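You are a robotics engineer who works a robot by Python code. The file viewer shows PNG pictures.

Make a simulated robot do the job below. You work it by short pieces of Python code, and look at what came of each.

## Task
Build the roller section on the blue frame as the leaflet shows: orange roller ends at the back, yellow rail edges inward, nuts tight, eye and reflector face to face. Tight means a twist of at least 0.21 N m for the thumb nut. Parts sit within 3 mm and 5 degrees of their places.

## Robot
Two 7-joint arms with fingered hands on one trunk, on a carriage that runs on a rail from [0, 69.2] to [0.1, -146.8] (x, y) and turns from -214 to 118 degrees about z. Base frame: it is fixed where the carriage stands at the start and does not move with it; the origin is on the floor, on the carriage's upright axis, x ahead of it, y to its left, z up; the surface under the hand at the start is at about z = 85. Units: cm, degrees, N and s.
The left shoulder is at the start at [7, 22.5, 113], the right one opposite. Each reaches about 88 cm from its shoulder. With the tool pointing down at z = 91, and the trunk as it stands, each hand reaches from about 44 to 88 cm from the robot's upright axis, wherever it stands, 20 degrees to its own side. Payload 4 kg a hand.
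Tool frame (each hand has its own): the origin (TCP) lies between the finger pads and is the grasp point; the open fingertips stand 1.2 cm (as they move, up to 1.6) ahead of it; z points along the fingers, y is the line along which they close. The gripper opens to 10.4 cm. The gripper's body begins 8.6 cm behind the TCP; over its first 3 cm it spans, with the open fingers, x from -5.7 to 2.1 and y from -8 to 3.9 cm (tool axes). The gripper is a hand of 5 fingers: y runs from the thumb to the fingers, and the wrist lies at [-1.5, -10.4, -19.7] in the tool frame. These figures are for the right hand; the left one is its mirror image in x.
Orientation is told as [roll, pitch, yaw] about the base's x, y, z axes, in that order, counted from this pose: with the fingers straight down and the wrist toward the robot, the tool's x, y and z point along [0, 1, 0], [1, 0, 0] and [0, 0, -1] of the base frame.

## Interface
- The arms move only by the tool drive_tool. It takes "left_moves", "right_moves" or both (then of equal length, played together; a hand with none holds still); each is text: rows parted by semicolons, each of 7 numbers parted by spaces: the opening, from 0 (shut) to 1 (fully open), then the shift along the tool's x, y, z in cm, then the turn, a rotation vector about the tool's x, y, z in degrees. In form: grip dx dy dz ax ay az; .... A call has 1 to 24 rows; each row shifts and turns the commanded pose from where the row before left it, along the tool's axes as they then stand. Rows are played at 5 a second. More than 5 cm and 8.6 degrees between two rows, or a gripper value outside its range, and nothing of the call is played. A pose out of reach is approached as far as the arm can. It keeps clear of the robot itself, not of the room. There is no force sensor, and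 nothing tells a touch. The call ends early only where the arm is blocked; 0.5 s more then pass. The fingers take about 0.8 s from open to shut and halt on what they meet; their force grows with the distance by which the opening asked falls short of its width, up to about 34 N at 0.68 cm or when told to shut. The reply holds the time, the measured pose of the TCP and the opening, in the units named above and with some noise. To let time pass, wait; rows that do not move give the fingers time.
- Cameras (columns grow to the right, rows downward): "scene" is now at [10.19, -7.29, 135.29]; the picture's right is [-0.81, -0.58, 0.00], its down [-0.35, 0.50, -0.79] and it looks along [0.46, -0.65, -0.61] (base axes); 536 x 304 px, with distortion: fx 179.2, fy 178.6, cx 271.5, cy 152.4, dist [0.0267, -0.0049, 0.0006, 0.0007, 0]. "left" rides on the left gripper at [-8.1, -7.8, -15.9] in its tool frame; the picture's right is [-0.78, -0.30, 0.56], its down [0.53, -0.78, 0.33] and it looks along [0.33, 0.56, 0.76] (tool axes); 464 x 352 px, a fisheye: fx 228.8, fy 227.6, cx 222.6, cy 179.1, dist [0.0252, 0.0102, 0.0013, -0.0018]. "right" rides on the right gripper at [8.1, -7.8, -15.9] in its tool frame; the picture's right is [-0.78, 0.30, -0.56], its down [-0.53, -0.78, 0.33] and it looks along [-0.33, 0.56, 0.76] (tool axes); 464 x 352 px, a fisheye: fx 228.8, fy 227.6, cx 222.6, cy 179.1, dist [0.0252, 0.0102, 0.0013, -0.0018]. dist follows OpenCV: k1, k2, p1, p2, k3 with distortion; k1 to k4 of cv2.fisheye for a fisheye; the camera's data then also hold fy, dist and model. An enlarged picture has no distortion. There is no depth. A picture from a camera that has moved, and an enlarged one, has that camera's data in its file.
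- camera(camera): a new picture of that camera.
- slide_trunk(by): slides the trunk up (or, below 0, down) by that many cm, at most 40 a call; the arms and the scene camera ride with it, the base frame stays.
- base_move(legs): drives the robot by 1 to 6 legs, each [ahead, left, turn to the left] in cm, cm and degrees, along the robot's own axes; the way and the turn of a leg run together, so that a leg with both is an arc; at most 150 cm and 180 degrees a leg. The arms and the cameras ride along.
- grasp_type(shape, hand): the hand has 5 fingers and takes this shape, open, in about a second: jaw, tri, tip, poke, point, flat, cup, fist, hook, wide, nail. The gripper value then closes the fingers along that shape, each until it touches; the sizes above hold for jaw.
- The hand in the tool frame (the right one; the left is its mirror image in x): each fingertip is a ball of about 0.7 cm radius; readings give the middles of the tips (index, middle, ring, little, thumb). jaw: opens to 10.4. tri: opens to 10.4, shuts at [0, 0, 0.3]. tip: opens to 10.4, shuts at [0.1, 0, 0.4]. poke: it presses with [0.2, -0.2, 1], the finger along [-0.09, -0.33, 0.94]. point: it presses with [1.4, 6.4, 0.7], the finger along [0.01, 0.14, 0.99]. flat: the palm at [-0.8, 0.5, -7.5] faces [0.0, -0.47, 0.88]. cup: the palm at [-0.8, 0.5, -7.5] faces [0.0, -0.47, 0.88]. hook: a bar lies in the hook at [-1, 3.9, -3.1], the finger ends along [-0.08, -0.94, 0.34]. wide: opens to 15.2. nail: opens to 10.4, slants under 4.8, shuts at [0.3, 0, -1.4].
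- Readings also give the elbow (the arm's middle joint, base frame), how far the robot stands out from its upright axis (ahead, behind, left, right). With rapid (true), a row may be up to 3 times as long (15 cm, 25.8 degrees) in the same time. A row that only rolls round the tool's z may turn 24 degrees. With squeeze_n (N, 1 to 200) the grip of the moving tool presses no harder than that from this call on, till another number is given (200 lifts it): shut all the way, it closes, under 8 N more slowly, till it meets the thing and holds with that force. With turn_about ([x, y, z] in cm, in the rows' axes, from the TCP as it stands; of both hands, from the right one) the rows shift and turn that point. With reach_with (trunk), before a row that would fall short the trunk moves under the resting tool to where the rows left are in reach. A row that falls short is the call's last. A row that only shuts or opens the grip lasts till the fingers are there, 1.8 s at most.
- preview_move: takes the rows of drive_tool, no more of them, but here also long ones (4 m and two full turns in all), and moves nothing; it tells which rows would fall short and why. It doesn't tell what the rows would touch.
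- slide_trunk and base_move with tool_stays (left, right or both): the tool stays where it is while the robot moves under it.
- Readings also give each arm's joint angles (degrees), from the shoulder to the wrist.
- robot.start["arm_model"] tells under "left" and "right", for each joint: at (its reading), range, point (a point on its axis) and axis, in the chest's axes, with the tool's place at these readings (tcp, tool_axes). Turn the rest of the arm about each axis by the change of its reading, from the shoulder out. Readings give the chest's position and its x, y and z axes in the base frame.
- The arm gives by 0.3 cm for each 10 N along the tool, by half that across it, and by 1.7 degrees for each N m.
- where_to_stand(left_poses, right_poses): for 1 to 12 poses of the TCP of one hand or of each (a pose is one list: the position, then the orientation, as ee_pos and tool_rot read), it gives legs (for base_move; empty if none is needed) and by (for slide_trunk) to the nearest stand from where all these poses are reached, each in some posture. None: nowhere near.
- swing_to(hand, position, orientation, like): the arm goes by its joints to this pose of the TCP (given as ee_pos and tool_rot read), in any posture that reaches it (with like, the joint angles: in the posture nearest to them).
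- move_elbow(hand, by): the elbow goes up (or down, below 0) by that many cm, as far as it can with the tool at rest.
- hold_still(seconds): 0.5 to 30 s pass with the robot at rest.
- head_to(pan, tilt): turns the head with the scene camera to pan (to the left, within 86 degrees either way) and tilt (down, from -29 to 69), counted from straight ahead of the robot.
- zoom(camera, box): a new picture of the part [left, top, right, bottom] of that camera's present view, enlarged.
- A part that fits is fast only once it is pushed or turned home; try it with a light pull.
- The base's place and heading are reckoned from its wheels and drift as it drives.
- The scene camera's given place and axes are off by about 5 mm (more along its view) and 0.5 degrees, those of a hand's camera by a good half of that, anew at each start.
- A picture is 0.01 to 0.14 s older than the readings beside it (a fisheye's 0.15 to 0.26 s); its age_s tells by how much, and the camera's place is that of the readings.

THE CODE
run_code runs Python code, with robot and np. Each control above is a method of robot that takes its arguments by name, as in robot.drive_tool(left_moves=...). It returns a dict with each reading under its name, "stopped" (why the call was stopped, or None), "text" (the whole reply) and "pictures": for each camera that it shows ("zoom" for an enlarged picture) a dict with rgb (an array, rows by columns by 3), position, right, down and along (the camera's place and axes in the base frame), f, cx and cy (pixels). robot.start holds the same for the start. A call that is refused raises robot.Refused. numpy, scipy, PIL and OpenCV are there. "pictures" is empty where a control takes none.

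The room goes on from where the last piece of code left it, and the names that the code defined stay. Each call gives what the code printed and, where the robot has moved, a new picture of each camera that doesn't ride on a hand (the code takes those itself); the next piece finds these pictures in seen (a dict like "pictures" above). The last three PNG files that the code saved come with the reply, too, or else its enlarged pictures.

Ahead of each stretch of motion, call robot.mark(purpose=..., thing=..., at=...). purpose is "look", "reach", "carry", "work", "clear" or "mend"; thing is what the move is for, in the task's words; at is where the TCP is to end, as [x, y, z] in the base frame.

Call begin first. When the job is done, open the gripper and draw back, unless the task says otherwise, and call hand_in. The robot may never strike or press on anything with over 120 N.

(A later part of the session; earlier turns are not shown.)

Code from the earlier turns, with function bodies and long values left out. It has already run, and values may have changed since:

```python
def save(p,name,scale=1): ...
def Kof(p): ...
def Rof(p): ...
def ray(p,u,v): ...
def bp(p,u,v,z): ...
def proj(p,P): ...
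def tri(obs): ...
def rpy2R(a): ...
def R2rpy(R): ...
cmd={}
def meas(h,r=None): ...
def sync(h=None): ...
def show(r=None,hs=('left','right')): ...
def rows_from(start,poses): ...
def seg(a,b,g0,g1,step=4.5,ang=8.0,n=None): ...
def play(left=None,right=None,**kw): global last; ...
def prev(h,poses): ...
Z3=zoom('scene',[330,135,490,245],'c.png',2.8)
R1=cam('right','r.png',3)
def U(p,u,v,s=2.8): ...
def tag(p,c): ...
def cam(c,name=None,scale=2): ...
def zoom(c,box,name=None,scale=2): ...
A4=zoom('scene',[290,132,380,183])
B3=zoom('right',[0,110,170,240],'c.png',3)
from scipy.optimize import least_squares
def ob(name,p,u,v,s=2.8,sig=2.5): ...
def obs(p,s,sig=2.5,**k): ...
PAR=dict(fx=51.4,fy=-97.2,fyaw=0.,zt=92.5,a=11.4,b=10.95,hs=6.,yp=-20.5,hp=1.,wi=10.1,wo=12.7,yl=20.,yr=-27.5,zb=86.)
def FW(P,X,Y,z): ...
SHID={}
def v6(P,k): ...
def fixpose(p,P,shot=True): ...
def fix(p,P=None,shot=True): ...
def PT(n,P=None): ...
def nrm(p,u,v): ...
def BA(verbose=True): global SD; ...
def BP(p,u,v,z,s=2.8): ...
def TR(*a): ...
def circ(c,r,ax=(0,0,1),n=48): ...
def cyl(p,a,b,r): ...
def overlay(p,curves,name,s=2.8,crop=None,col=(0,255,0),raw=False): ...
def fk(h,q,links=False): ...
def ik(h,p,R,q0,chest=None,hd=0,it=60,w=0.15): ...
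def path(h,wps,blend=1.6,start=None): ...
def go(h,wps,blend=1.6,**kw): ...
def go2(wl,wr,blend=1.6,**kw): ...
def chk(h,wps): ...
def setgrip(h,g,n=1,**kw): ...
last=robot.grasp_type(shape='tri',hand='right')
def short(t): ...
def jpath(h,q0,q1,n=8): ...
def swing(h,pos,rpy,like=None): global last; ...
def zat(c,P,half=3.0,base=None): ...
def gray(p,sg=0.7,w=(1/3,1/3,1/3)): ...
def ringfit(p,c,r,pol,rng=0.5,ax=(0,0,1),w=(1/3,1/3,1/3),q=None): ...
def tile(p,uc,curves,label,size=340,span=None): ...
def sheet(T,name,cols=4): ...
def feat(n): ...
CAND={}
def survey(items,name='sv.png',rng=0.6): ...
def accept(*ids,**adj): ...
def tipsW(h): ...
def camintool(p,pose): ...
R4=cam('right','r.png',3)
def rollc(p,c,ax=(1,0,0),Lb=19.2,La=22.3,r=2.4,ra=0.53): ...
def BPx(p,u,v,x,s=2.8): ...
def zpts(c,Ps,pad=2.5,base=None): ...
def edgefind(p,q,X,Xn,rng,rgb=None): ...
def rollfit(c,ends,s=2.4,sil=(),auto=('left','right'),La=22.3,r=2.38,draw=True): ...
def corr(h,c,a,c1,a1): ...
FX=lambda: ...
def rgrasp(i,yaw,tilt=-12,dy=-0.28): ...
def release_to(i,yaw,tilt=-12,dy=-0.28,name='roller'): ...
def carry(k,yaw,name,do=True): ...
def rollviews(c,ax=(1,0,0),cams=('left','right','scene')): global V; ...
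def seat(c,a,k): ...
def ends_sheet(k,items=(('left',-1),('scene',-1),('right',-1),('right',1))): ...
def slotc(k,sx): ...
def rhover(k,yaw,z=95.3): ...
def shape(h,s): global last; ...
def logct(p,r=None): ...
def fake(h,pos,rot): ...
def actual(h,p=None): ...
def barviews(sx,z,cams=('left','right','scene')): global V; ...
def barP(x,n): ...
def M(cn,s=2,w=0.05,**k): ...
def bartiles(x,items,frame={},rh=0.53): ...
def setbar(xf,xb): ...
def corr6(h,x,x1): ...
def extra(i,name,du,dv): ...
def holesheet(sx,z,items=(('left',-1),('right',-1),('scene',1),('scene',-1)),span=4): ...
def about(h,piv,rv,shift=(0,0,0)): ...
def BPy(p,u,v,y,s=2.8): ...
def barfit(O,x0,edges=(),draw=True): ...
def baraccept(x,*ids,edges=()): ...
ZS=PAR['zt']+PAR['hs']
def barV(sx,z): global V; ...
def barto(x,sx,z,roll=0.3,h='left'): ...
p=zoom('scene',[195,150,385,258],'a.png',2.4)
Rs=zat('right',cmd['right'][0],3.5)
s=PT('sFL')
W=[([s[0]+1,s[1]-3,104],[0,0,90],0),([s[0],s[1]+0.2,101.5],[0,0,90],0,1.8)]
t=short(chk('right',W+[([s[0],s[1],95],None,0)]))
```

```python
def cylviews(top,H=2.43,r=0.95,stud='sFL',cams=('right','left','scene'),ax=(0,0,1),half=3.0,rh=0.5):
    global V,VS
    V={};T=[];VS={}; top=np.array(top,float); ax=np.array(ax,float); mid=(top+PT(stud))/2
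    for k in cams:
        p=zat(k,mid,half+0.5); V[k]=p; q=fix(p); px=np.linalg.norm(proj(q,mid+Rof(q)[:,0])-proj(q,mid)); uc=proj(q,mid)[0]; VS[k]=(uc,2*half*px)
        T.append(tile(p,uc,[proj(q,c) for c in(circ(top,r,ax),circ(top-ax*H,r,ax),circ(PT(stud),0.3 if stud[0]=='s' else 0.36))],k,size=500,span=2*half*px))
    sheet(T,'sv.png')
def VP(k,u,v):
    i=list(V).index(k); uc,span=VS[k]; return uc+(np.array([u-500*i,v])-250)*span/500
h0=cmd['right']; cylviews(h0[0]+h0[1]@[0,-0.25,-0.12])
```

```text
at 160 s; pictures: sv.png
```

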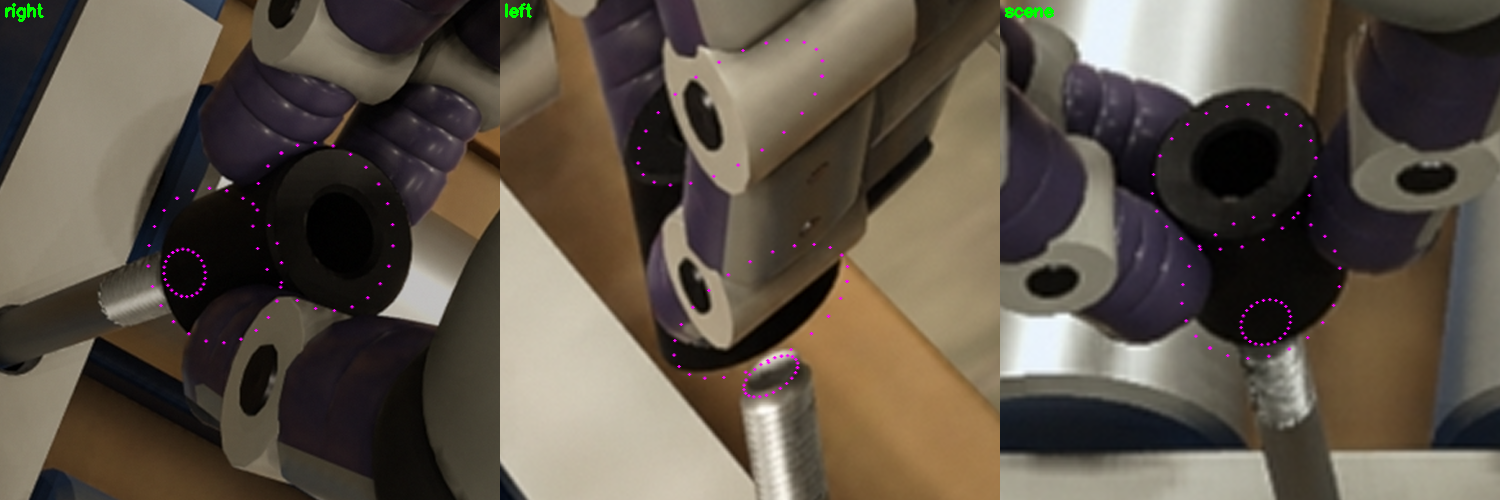

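```python
def cylfit(top0,O,H=2.43,r=0.95,stud='sFL',rs=0.4,tiltsd=3.0,ax0=(0,0)):
    Q={k:fix(p) for k,p in V.items()}; ks=list(V); S=PT(stud)
    Ob=[(o[0],ks.index(o[1]),Q[o[1]],ray(Q[o[1]],*VP(o[1],o[2],o[3])),o[4:]) for o in O]
    def un(x): a=np.array([np.radians(x[3]),np.radians(x[4]),1]); return x[:3],a/np.linalg.norm(a)
    def f(x):
        t,a=un(x); R=[(x[3:5]-ax0)/tiltsd,x[5:]/0.1,(t-top0)/0.5]
        for kind,i,q,w,e in Ob:
            o=q['position']+x[5+3*i:8+3*i]
            if kind=='c': R.append(np.cross(t-a*e[0]-o,w)/0.025)
            elif kind=='rim':
                c=t-a*e[0]; rr=e[1] if len(e)>1 else r; C=circ(c,rr,a,180); d=np.linalg.norm(np.cross(C-o,w),axis=1).min()
                X=o+w*((c-o)@a)/(w@a); R.append([d*np.sign(np.linalg.norm(X-c)-rr)/0.03])
            elif kind=='sil': n=np.cross(w,a); R.append([(abs((t-o)@n)/np.linalg.norm(n)-(e[0] if e else r))/0.03])
            elif kind=='tip': R.append(np.cross(S-o,w)/0.02)
            elif kind=='ax': n=np.cross(w,[0,0,1.]); R.append([(S-o)@n/np.linalg.norm(n)/0.02])
            elif kind=='ss': n=np.cross(w,[0,0,1.]); R.append([(abs((S-o)@n)/np.linalg.norm(n)-rs)/0.025])
        return np.concatenate(R)
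    s=least_squares(f,np.r_[top0,ax0,np.zeros(3*len(ks))],loss='soft_l1',x_scale=np.r_[[.1]*3,3,3,[.1]*(3*len(ks))],diff_step=None); x=s.x; t,a=un(x)
    sd=np.sqrt(np.diag(np.linalg.inv(s.jac.T@s.jac)))
    print('top',t,'tilt',x[3:5],'+-',sd[:5],'bottom - stud',t-a*H-S,'max res %.1f'%np.abs(s.fun[5+3*len(ks):]).max())
    T=[]
    for i,k in enumerate(ks):
        q=dict(Q[k]); q['position']=q['position']+x[5+3*i:8+3*i]
        T.append(tile(V[k],VS[k][0],[proj(q,c) for c in(circ(t,r,a),circ(t-a*H,r,a),circ(S,rs-.1),circ(S-[0,0,1.65],rs))],k,size=500,span=VS[k][1]))
    sheet(T,'fit.png'); return t,a
top0=h0[0]+h0[1]@[0,-0.25,-0.12]
t,a=cylfit(top0,[('c','right',340,229,0),('rim','right',162,258,2.43),('rim','right',175,212,2.43),('rim','right',176,316,2.43),('ss','right',60,284),('ss','right',80,341),('ss','right',130,264),
 ('tip','left',772,376),('rim','left',700,371,2.43),('rim','left',760,355,2.43),('rim','left',815,308,2.43),('rim','left',839,270,2.43),('sil','left',650,300),
 ('c','scene',1238,163,0),('rim','scene',1260,347,2.43),('rim','scene',1320,324,2.43),('rim','scene',1343,288,2.43),('rim','scene',1205,325,2.43),('ss','scene',1262,460),('ss','scene',1325,460)])
```

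```text
top [ 39.77 -86.66 101.73] tilt [0.39 1.18] +- [0.05 0.04 0.05 0.79 0.89] bottom - stud [ 0.08 -0.18  0.95] max res 2.9
at 160 s; pictures: fit.png
```

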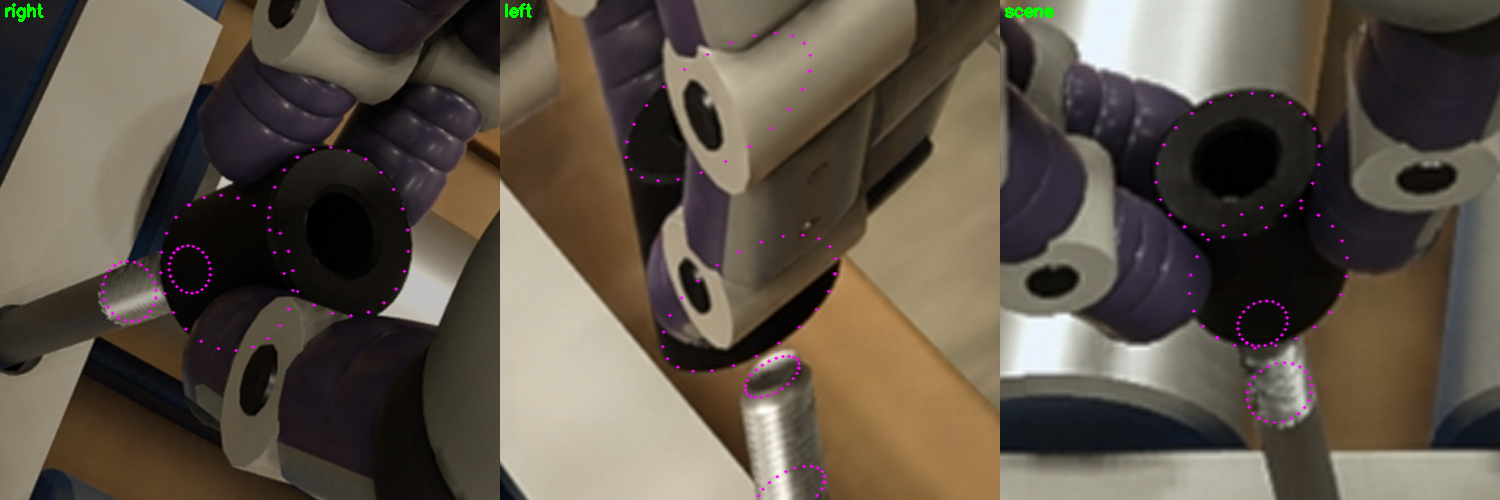

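```python
def cylmove(h,t,a,stud,H,zb,level=0.7):
    """hand pose with the part's bottom at zb on the stud's line"""
    a1=a*(1-level)+np.array([0,0,1.])*level
    return corr(h,t-a*H,a,np.r_[PT(stud)[:2],zb],a1)
p1,r1=cylmove('right',t,a,'sFL',2.43,ZS+0.5); p2,r2=cylmove('right',t,a,'sFL',2.43,ZS-1.0)
robot.mark(purpose='carry',thing='spacer onto the front left stud',at=[p2[0],p2[1],p2[2]-4.6])
go('right',[(p1,r1,None,0.25),(p2,r2,None,0.35)],blend=1); show(hs=['right']); print(cmd['right'][0])
cylviews(np.r_[PT('sFL')[:2],ZS-1.0+2.43])
```

```text
right [39.61, -86.29, 99.56] [-0.5, -1.1, 89.9] gap 0.93 J [64.0, 17.0, -66.0, 112.0, 74.0, -75.0, -4.0] elb [37.0, -127.0, 107.0]
t 161.7 base [0.0, -96.26, -0.3] chest [0.04, -95.78, 120.87]
[ 39.58 -86.18  99.56]
at 162 s; pictures: scene, sv.png
```

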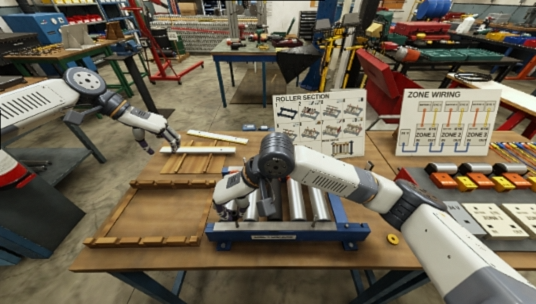

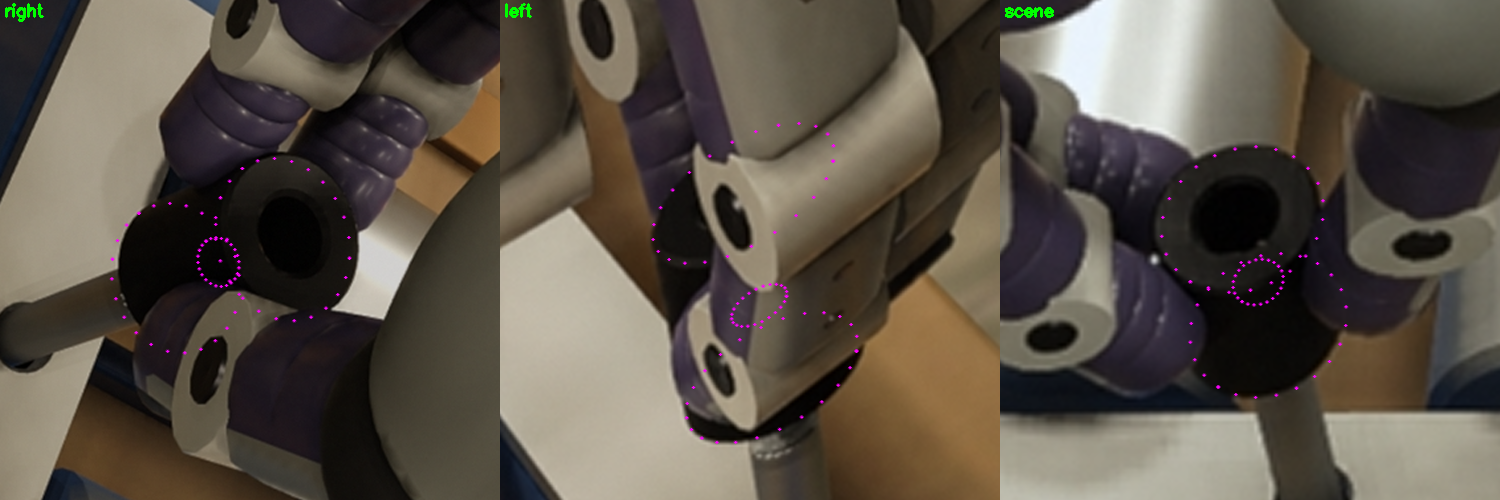

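```python
p=cmd['right'][0].copy(); p[2]-=4.55
go('right',[(p,None,None,1.0)],blend=1.2); show(hs=['right']); print('lag',meas('right')[0]-p)
robot.mark(purpose='clear',thing='front left spacer',at=list(p+[0,0,7]))
setgrip('right',0.33)
sb=PT('spB'); print(sb)
g=np.array([sb[0]+0.1,sb[1]+0.25,86.9])
robot.mark(purpose='reach',thing='spacer behind the back beam',at=list(g))
W=[(p+[0,0,5.5],None,0.33,2.5),(p+[1,-1,8],[0,0,90],0.36,3),([g[0],g[1],102.5],None,0.36),([g[0],g[1],96],None,0.36,2.5)]
t=short(chk('right',W+[(g,None,0.36)])); print(t)
if 'every row' in t: go('right',W); show()
```

```text
right [39.48, -86.19, 95.11] [-0.5, -1.1, 89.9] gap 0.91 J [60.0, 18.0, -69.0, 111.0, 69.0, -72.0, -6.0] elb [36.0, -127.0, 105.0]
t 163.2 base [0.0, -96.27, -0.3] chest [0.04, -95.82, 120.87]
lag [-0.1  -0.01  0.1 ]
[  67.34 -109.19   87.28]
every row is in reach
left [58.0, -61.99, 105.98] [0.1, 0.1, -80.1] gap 4.98 J [103.0, 59.0, -102.0, 74.0, 131.0, -76.0, -69.0] elb [26.0, -45.0, 125.0]
right [67.42, -108.9, 95.89] [-0.2, 0.0, 89.9] gap 3.7 J [72.0, 20.0, -56.0, 47.0, 93.0, -85.0, -70.0] elb [38.0, -129.0, 112.0]
t 168.2 base [0.0, -96.26, -0.3] chest [0.06, -95.71, 120.99]
at 168 s; pictures: scene
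```

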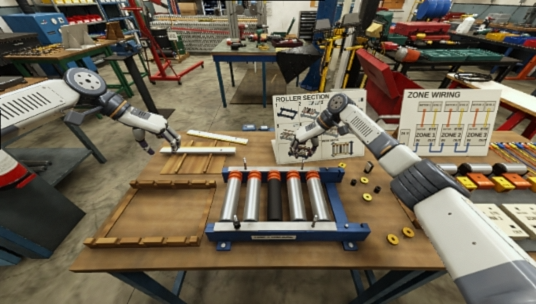

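```python
survey({'right':['spB','sBR','sBL'],'left':['spB','sBR','sBL']},rng=0.35)
p=zpts('left',[[60,-100,85],[75,-100,85],[60,-120,104],[75,-120,104]],2); save(p,'a.png',2)
```

```text
0 right spB off [-0.06 -0.03] score 3.1
1 right sBR off [-0.11 -0.07] score 7.8
2 right sBL off [-0.07 -0.4 ] score 4.1
3 left spB off [-0.11  0.05] score 4.1
4 left sBR off [-0.11 -0.08] score 5.7
5 left sBL off [-0.05 -0.02] score 8.7
at 168 s; pictures: sv.png, a.png
```

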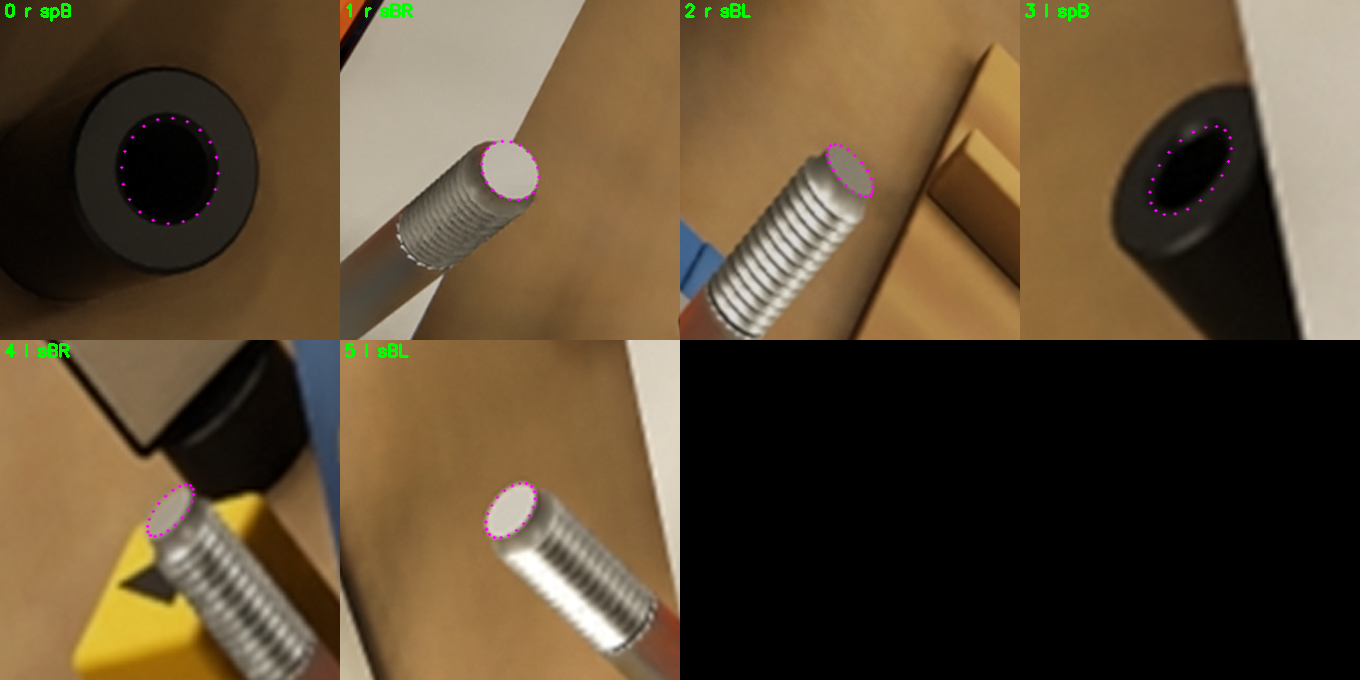

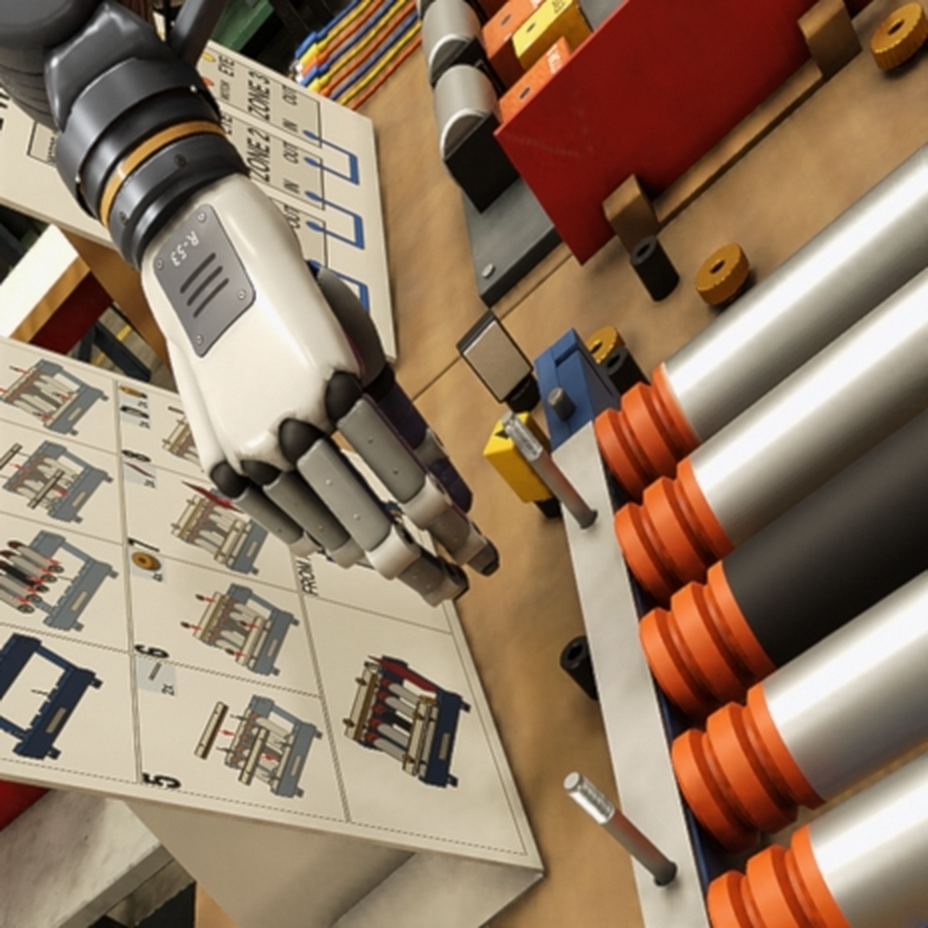

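```python
accept((0,-3,0),1,2,3,4,5); BA(False); sb=PT('spB'); print(sb)
def pickcyl(h,g,name,open_=0.36,sq=12):
    robot.mark(purpose='reach',thing=name,at=list(g))
    go(h,[(g+[0,0,3],None,open_,2.8),(g,None,open_,1.6)]); show(hs=[h]); lag=meas(h)[0]-g; print('lag',lag)
    if last['stopped'] or np.abs(lag).max()>0.45: return False
    setgrip(h,0,squeeze_n=sq); print(last[h+'_finger_gap'],last[h+'_fingertips']); return True
g=np.array([sb[0]+0.03,sb[1]+0.25,86.9])
if pickcyl('right',g,'spacer behind the back beam'):
    s=PT('sBL'); robot.mark(purpose='carry',thing='spacer to the back left stud',at=[s[0],s[1],101.2])
    W=[(g+[0,0,3],None,0,1.5),(g+[0,0,15.5],None,0,3.2),([s[0],s[1]+0.3,102.8],[0,0,90],0),([s[0],s[1]+0.3,101.2],None,0,1.2)]
    t=short(chk('right',W+[([s[0],s[1],94.7],None,0)])); print(t)
    if 'every row' in t: go('right',W); show()
```

```text
[  67.37 -109.16   87.25]
right [67.38, -108.82, 86.85] [-0.2, 0.0, 89.9] gap 3.7 J [66.0, 16.0, -55.0, 39.0, 91.0, -79.0, -78.0] elb [37.0, -126.0, 109.0]
t 169.8 base [0.0, -96.26, -0.3] chest [0.09, -95.69, 120.98]
lag [-0.02  0.09 -0.05]
1.35 [[0.91, 1.2, 0.41], [-0.91, 1.22, 0.34], [-2.53, -0.77, -5.69], [-3.61, -0.84, -6.39], [-0.02, -1.49, 0.21]]
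every row is in reach
left [58.02, -61.98, 105.97] [0.1, 0.1, -80.1] gap 4.98 J [103.0, 59.0, -102.0, 74.0, 131.0, -76.0, -70.0] elb [26.0, -45.0, 125.0]
right [62.48, -86.15, 101.09] [-0.2, 0.0, 89.9] gap 1.22 J [76.0, 1.0, -60.0, 52.0, 87.0, -77.0, -46.0] elb [40.0, -117.0, 114.0]
t 174.8 base [0.0, -96.26, -0.3] chest [0.09, -95.74, 121.2]
at 175 s; pictures: scene
```

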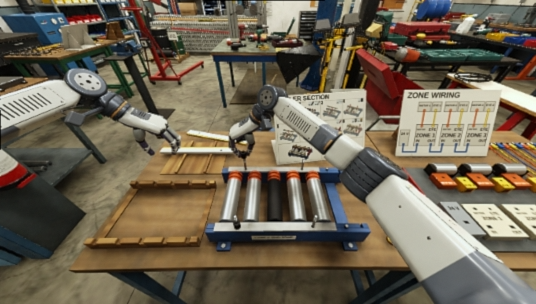

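```python
h0=cmd['right']; top0=h0[0]+h0[1]@[0,-0.3,-0.5]; cylviews(top0,stud='sBL')
```

```text
at 175 s; pictures: sv.png
```

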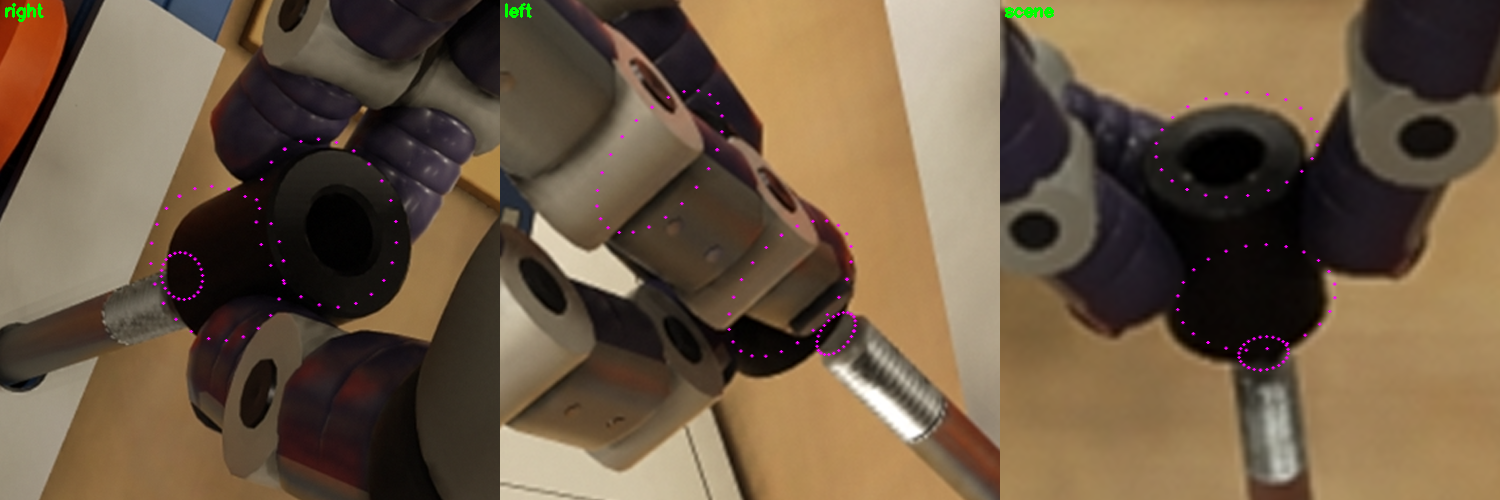

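```python
t,a=cylfit(top0,[('c','right',340,232,0),('rim','right',167,270,2.43),('rim','right',176,229,2.43),('rim','right',183,322,2.43),('ss','right',60,310),('ss','right',140,281),('ss','right',80,360),('ss','right',150,334),
 ('tip','left',838,335),('rim','left',755,377,2.43),('rim','left',790,368,2.43),('rim','left',812,350,2.43),('ss','left',930,383),('ss','left',880,411),
 ('c','scene',1224,160,0),('rim','scene',1168,320,2.43),('rim','scene',1200,355,2.43),('rim','scene',1300,343,2.43),('rim','scene',1327,300,2.43),('ss','scene',1244,470),('ss','scene',1307,470),('ss','scene',1234,385),('ss','scene',1297,385)],stud='sBL')
```

```text
top [ 62.5  -86.34 101.57] tilt [-1.52  0.5 ] +- [0.04 0.03 0.06 0.7  0.71] bottom - stud [0.1  0.12 0.8 ] max res 3.4
at 175 s; pictures: fit.png
```

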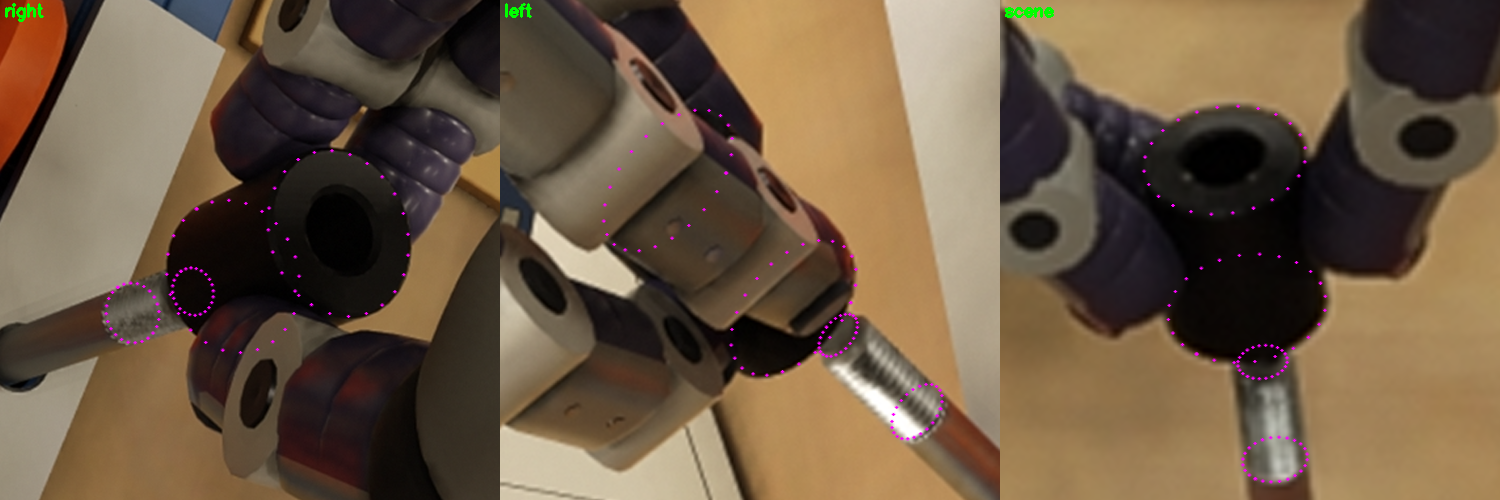

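```python
ZK=PAR['zt']+0.42
def putspacer(t,a,stud,h='right'):
    p1,r1=cylmove(h,t,a,stud,2.43,ZS+0.45); p2,r2=cylmove(h,t,a,stud,2.43,ZS-0.9); p3,r3=cylmove(h,t,a,stud,2.43,ZK+0.1)
    robot.mark(purpose='carry',thing='spacer onto its stud',at=list(p3))
    go(h,[(p1,r1,None,0.25),(p2,r2,None,0.4)],blend=1); lag=meas(h)[0]-p2; print('lag',lag,last[h+'_fingertips'])
    if lag[2]>0.3: return False
    go(h,[(p3,r3,None,1.0)],blend=1.2); print('lag',meas(h)[0]-p3); return True
ok=putspacer(t,a,'sBL'); cylviews(np.r_[PT('sBL')[:2],ZK+2.53],stud='sBL',half=4)
```

```text
lag [ 0.06 -0.09 -0.06] [[0.91, 1.2, 0.41], [-0.91, 1.22, 0.34], [-2.43, -0.41, -6.65], [-3.67, -0.57, -7.06], [0.0, -1.46, 0.24]]
lag [-0.03 -0.03  0.05]
at 178 s; pictures: scene, sv.png
```

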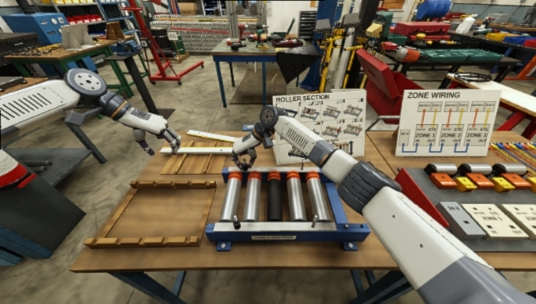

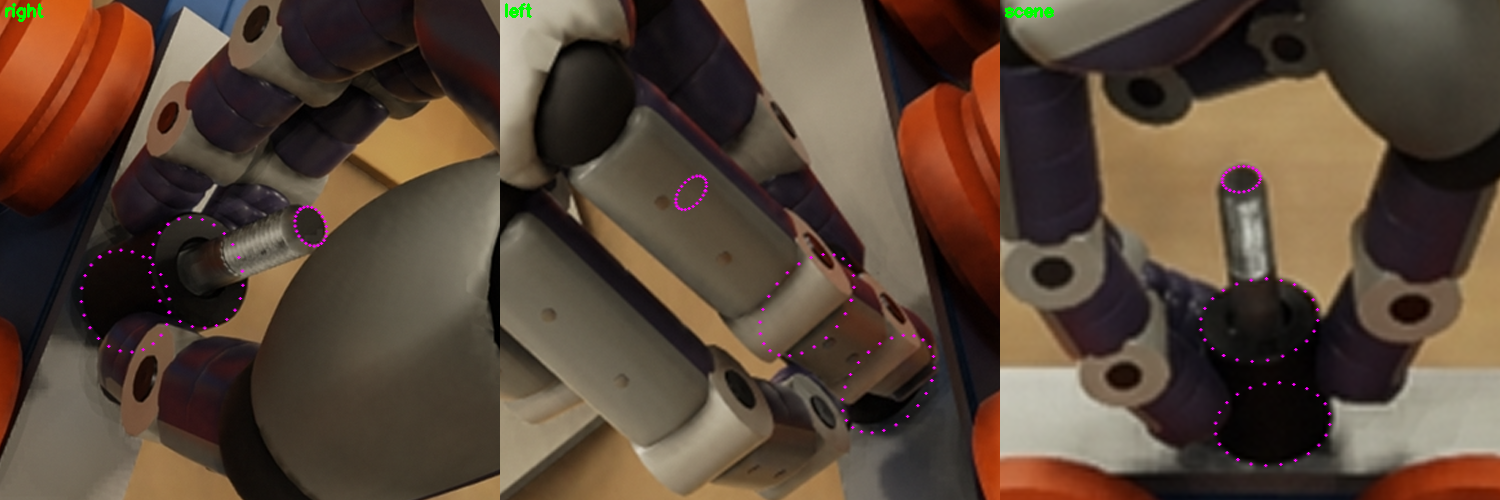

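```python
print('eye',[BP(B3,u,v,91.0,3) for u,v in((1127,180),(1190,180),(1208,232),(1141,235))])
print(TR((A4,943,259,2.8),(B3,1127,180,3)),TR((A4,1036,297,2.8),(B3,1190,180,3)),PT('eyeT'))
print('refl base',BP(A4,1386,437,84.9),BP(R4,607,805,84.9,3))
print('refl top',TR((Z3,521,106,2.8),(R4,672,803,3)),TR((Z3,521,106,2.8),(R1,534,334,3)))
print('red',TR((Z3,793,124,2.8),(R4,559,950,3)),TR((Z3,1206,570,2.8),(R4,3,783,3)))
for n in('sp1','sp2','n1','n2','n3','n4'): print(n,PT(n))
```

```text
eye [array([  66.32, -124.69,   91.  ]), array([  68.35, -126.19,   91.  ]), array([  66.68, -127.91,   91.  ]), array([  64.48, -126.35,   91.  ])]
(array([  66.52, -124.64,   91.45]), [0.46, 0.46]) (array([  66.83, -126.59,   91.56]), [0.7, 0.7]) [  66.6  -125.47   91.23]
refl base [  68.37 -137.81   84.9 ] [  68.1  -137.85   84.9 ]
refl top (array([  68.74, -137.79,   90.1 ]), [0.39, 0.39]) (array([  68.2 , -137.6 ,   90.34]), [0.19, 0.19])
red (array([  62.31, -145.83,   93.93]), [0.01, 0.01]) (array([  39.83, -145.93,   93.8 ]), [0.06, 0.06])
sp1 [  61.44 -129.46   87.25]
sp2 [  57.91 -137.32   87.25]
n1 [  62.62 -134.22   86.28]
n2 [  54.47 -132.06   86.28]
n3 [  41.35 -139.41   86.28]
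n4 [  39.15 -133.48   86.28]
at 178 s; pictures: none, as the robot has not moved
```

```python
def gpose(c,yaw,z,dy=0.2,dx=0.0):
    return np.r_[c[:2],z]+rpy2R([0,0,yaw])@np.array([dx,dy,0])
def hop(h,g,yaw,name,op=0.36,zh=102.5,zend=94,rel=0.33,do=True,lift=5.5):
    p=cmd[h][0].copy()
    W=[(p+[0,0,lift],None,rel,2.5),(np.r_[p[:2]+(g[:2]-p[:2])*0.05,max(zh,p[2]+lift+0.5)],None,op,3),([g[0],g[1],zh-2],[0,0,yaw],op),([g[0],g[1],zend],None,op,2.8)]
    t=short(chk(h,W+[(g,None,op)])); print(t)
    if 'every row' not in t or not do: return False
    robot.mark(purpose='clear',thing='placed part',at=list(p+[0,0,lift])); setgrip(h,rel)
    robot.mark(purpose='reach',thing=name,at=list(g)); go(h,W); show(hs=[h]); return True
g=gpose(PT('sp1'),-20,86.9)
hop('right',g,-20,'third spacer')
```

```text
every row is in reach
right [61.47, -129.43, 94.07] [0.1, 0.1, -20.3] gap 3.6 J [57.0, 55.0, -58.0, 99.0, 41.0, -77.0, 60.0] elb [25.0, -145.0, 111.0]
t 184.1 base [0.0, -96.26, -0.3] chest [-0.02, -95.8, 121.05]
at 184 s; pictures: scene
```

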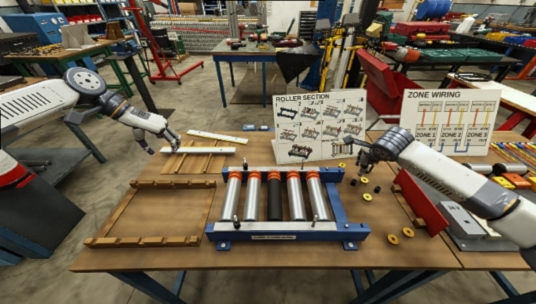

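```python
survey({'right':['sp1','pB','sp2','n2']},rng=0.35)
RE=zpts('right',[[66.5,-126,85],[66.5,-126,91],[61,-130,85]],3); save(RE,'a.png',2)
```

```text
0 right sp1 off [-0.32  0.28] score 2.4
1 right pB off [-0.35  0.13] score 6.7
2 right sp2 off [-0.17  0.41] score 0.8
3 right n2 off [-0.29  0.39] score 5.6
at 184 s; pictures: sv.png, a.png
```

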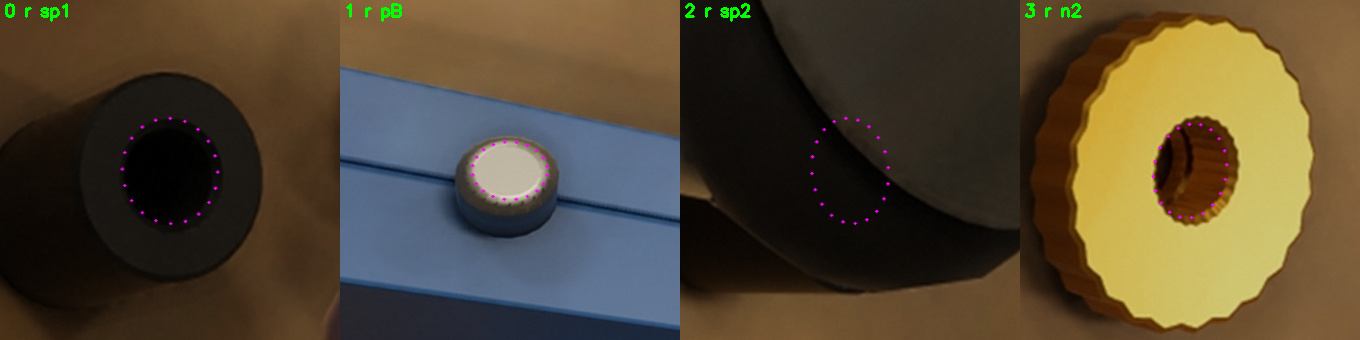

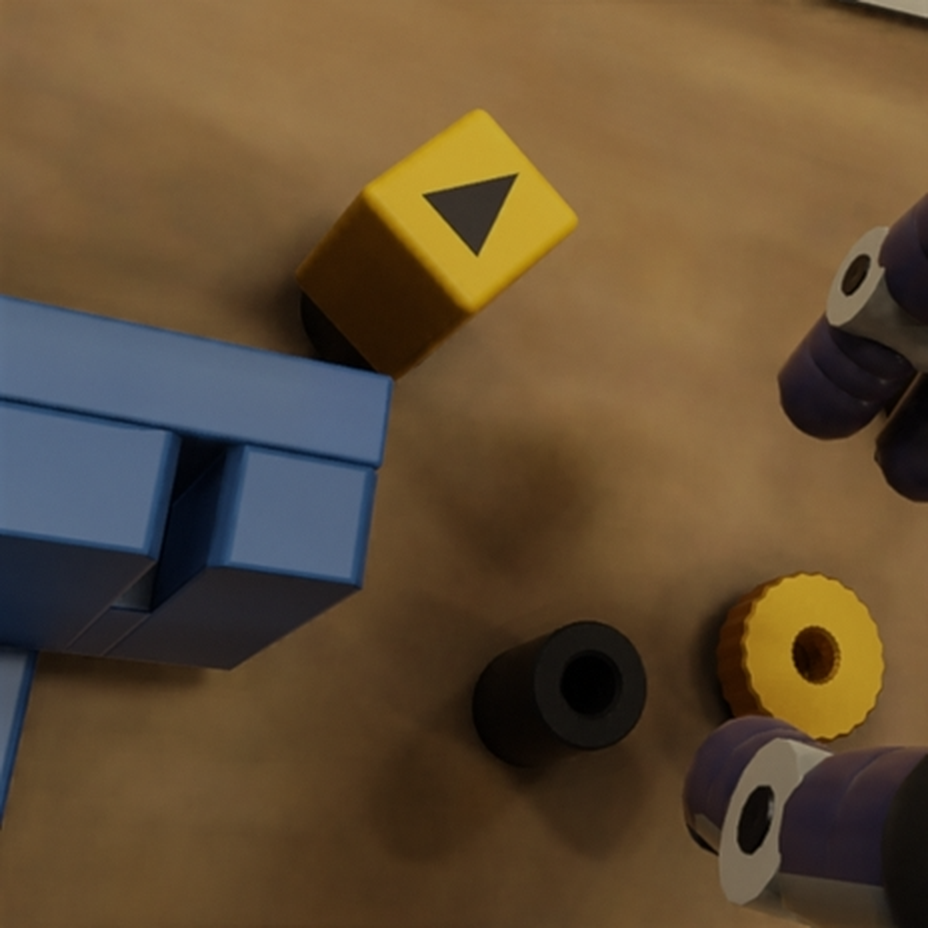

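```python
accept((0,1,5),(1,-2,0),(3,6,0)); obs(RE,2,2,n1=(816,654),cBRo=(392,377),cBRi=(360,585),cBRib=(232,668))
BA(); i=SHID[RE['shot']]; print('shot',v6(PAR,'sh%d_'%i))
a_=actual('right'); print(a_[0],R2rpy(a_[1]),cmd['right'][0],PT('sp1'))
print('in cam (hand-relative):',bp(fix(CAND[0][1],shot=False),*CAND[0][2],PAR['zsp']))
print(np.array([v6(PAR,'sh%d_'%j) for s_,j in SHID.items() if s_[0]=='right']))
```

```text
rms cm 0.035 chi 0.53
  big cFLi left 1 [ 0.11 -0.09] [ 2.85 -2.33]
scene [ 0.02 -0.18  0.74 -0.86  0.21 -0.2 ] +- [0.06 0.16 0.14 0.06 0.06 0.05]
left [-0.2   0.2   0.19  0.04  0.15  0.01] +- [0.11 0.07 0.15 0.06 0.06 0.06]
right [-0.06  0.17 -0.42  0.33  0.14 -0.02] +- [0.12 0.08 0.15 0.05 0.06 0.06]
{'fx': (51.07, 0.03), 'fy': (-97.26, 0.03), 'fyaw': (0.09, 0.05), 'zt': (92.29, 0.2), 'a': (11.39, 0.01), 'b': (10.79, 0.01), 'hs': (6.07, 0.02), 'yp': (-20.38, 0.02), 'hp': (1.07, 0.02), 'wi': (10.11, 0.02), 'wo': (12.65, 0.02), 'yl': (19.83, 0.03), 'yr': (-27.02, 0.03), 'zb': (86.11, 0.2), 'zsp': (87.28, 0.2), 'zbo': (86.5, 0.2), 'zk': (87.16, 0.2), 'zr1': (87.85, 0.22), 'znut': (86.29, 0.2), 'zr2': (86.06, 0.23)}
shot [ 0.17 -0.16 -0.04  0.13  0.08  0.01]
[  61.45 -129.39   94.1 ] [  0.12   0.12 -20.19] [  61.63 -129.53   94.  ] [  61.4  -129.39   87.28]
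in cam (hand-relative): [  61.2  -129.18   87.28]
[[-0.04  0.01  0.03 -0.01 -0.01  0.02]
 [-0.08 -0.04  0.03  0.07 -0.09  0.04]
 [ 0.08  0.07 -0.04 -0.07  0.1  -0.13]
 [-0.12  0.07  0.07  0.06  0.13  0.12]
 [ 0.02 -0.   -0.    0.02  0.07  0.05]
 [ 0.07 -0.   -0.03  0.    0.05  0.04]
 [ 0.06  0.05  0.03 -0.09  0.13  0.03]
 [-0.01  0.03 -0.02 -0.03 -0.03  0.02]
 [ 0.03 -0.01 -0.01 -0.    0.02  0.01]
 [-0.02  0.01 -0.01 -0.03 -0.08 -0.06]
 [-0.08 -0.04  0.02 -0.04 -0.11  0.04]
 [-0.07  0.01 -0.01 -0.02 -0.11 -0.08]
 [-0.09 -0.02  0.   -0.08 -0.16 -0.1 ]
 [ 0.07  0.05 -0.06  0.13  0.04 -0.  ]
 [ 0.17 -0.16 -0.04  0.13  0.08  0.01]]
at 184 s; pictures: none, as the robot has not moved
```

```python
def tostud(h,stud,yaw,zh,name,dy=0.15,zc=102.8):
    g=cmd[h][0].copy(); s=gpose(PT(stud),yaw,zh,dy); robot.mark(purpose='carry',thing=name,at=list(s))
    W=[(g+[0,0,3],None,0,1.5),([g[0],g[1],zc-2],None,0,3.5),([s[0],s[1],zc],[0,0,yaw],0),(s,None,0,1.2)]
    t=short(chk(h,W+[([s[0],s[1],94.7],None,0)])); print(t)
    if 'every row' in t: go(h,W); show(hs=[h])
if pickcyl('right',gpose(PT('sp1'),-20,86.9),'third spacer'): tostud('right','sBR',55,101.2,'spacer to the back right stud')
```

```text
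right [61.55, -129.48, 86.96] [0.1, 0.1, -20.2] gap 3.6 J [50.0, 53.0, -59.0, 95.0, 35.0, -70.0, 62.0] elb [24.0, -144.0, 108.0]
t 185.6 base [0.0, -96.26, -0.3] chest [-0.02, -95.8, 121.05]
lag [-0.03 -0.02  0.06]
1.15 [[0.91, 1.09, 0.38], [-0.79, 1.07, 0.46], [-2.49, -0.67, -5.63], [-3.63, -0.76, -6.38], [-0.03, -1.6, 0.28]]
every row is in reach
right [62.7, -107.85, 101.23] [0.0, 0.1, 54.6] gap 0.97 J [69.0, 35.0, -58.0, 86.0, 78.0, -72.0, -12.0] elb [34.0, -137.0, 112.0]
t 191.0 base [0.0, -96.26, -0.3] chest [0.05, -95.78, 120.86]
at 191 s; pictures: scene
```

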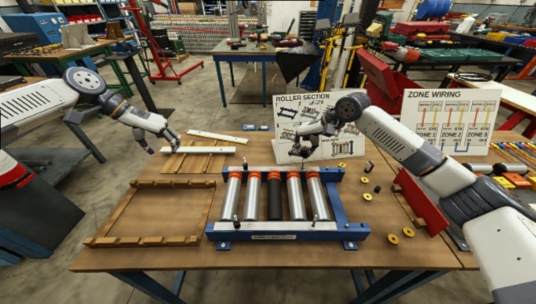

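```python
h0=cmd['right']; top0=h0[0]+h0[1]@[0,-0.15,-0.4]; cylviews(top0,stud='sBR')
```

```text
at 191 s; pictures: sv.png
```

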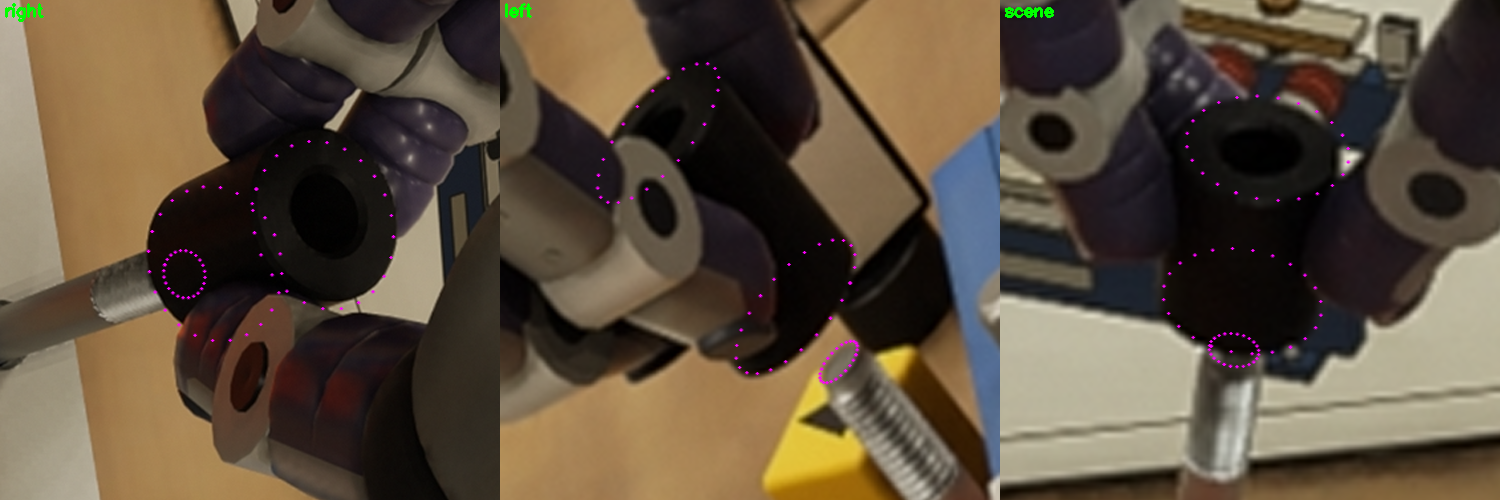

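```python
t,a=cylfit(top0,[('c','right',326,215,0),('rim','right',147,246,2.43),('rim','right',157,208,2.43),('rim','right',165,305,2.43),('sil','right',215,168),('ss','right',50,287),('ss','right',130,258),('ss','right',70,337),('ss','right',140,313),
 ('tip','left',841,361),('rim','left',760,376,2.43),('rim','left',800,351,2.43),('rim','left',838,306,2.43),('rim','left',856,262,2.43),('sil','left',815,193),('c','left',664,130,0),('ss','left',925,428),('ss','left',870,452),
 ('c','scene',1259,151,0),('rim','scene',1163,305,2.43),('rim','scene',1195,342,2.43),('rim','scene',1285,347,2.43),('ss','scene',1184,470),('ss','scene',1249,470),('ss','scene',1196,385),('ss','scene',1259,385)],stud='sBR')
```

```text
top [  62.44 -107.97  101.62] tilt [-0.58  0.5 ] +- [0.03 0.03 0.03 0.73 1.09] bottom - stud [-0.01  0.04  0.83] max res 4.0
at 191 s; pictures: fit.png
```

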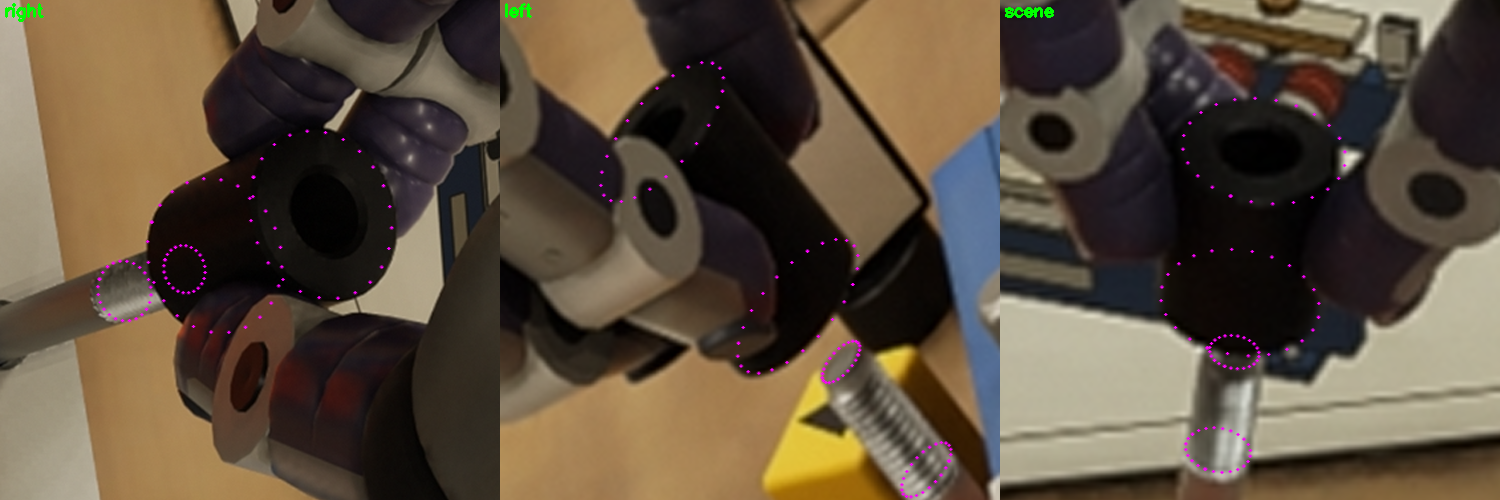

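```python
if putspacer(t,a,'sBR'):
    cylviews(np.r_[PT('sBR')[:2],ZK+2.53],stud='sBR',half=4)
    g=gpose(PT('sp2'),30,87.0)
    if last['right_finger_gap']>0.7: hop('right',g,30,'last spacer',rel=0.3,zend=95)
```

```text
lag [-0.01 -0.06  0.03] [[0.91, 1.09, 0.38], [-0.84, 1.09, 0.4], [-2.48, -0.53, -6.53], [-3.75, -0.48, -7.13], [-0.03, -1.6, 0.28]]
lag [0.11 0.05 0.2 ]
every row is in reach
right [58.02, -137.08, 95.13] [-0.1, -0.1, 29.7] gap 3.74 J [51.0, 69.0, -49.0, 89.0, 88.0, -58.0, -18.0] elb [18.0, -150.0, 114.0]
t 198.8 base [0.0, -96.26, -0.3] chest [-0.01, -95.82, 121.0]
at 199 s; pictures: scene, sv.png
```

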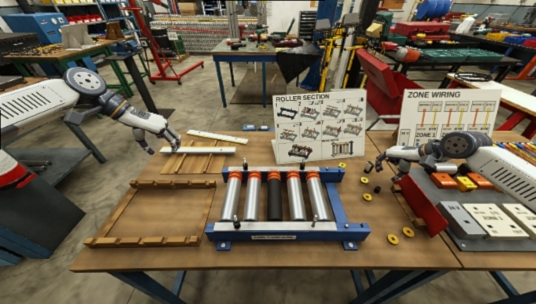

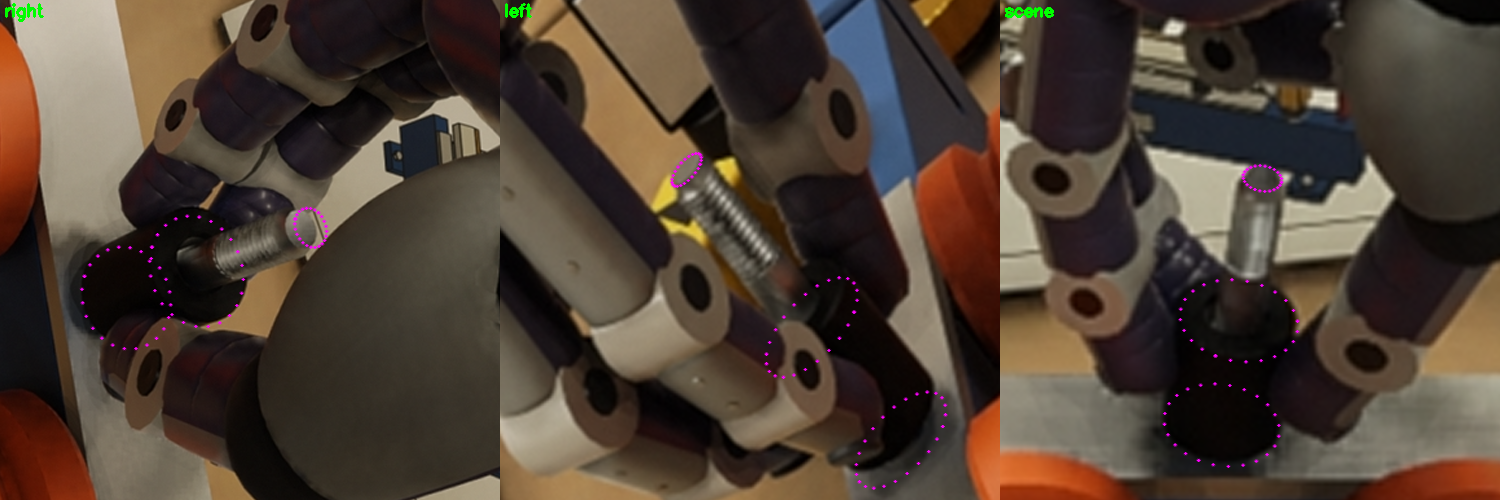

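```python
RE2=zpts('right',[[68.2,-137.8,85],[68.2,-137.8,91],[58,-137,85],[66.5,-126,91]],3); save(RE2,'a.png',2)
if pickcyl('right',g,'last spacer'): tostud('right','sFR',80,101.3,'spacer to the front right stud')
```

```text
right [57.94, -137.08, 87.1] [-0.1, -0.1, 29.7] gap 3.74 J [44.0, 66.0, -51.0, 85.0, 87.0, -49.0, -22.0] elb [18.0, -149.0, 111.0]
t 200.3 base [0.0, -96.26, -0.3] chest [0.02, -95.82, 121.0]
lag [-0.11  0.05  0.1 ]
1.34 [[0.89, 1.26, 0.46], [-0.93, 1.31, 0.42], [-2.48, -0.67, -5.92], [-3.6, -0.78, -6.37], [0.06, -1.48, 0.31]]
every row is in reach
right [39.72, -107.84, 101.38] [-0.1, 0.2, 79.8] gap 1.12 J [59.0, 55.0, -53.0, 128.0, 91.0, -73.0, -14.0] elb [25.0, -145.0, 111.0]
t 205.5 base [0.0, -96.26, -0.3] chest [0.0, -95.84, 120.98]
at 205 s; pictures: scene, a.png
```

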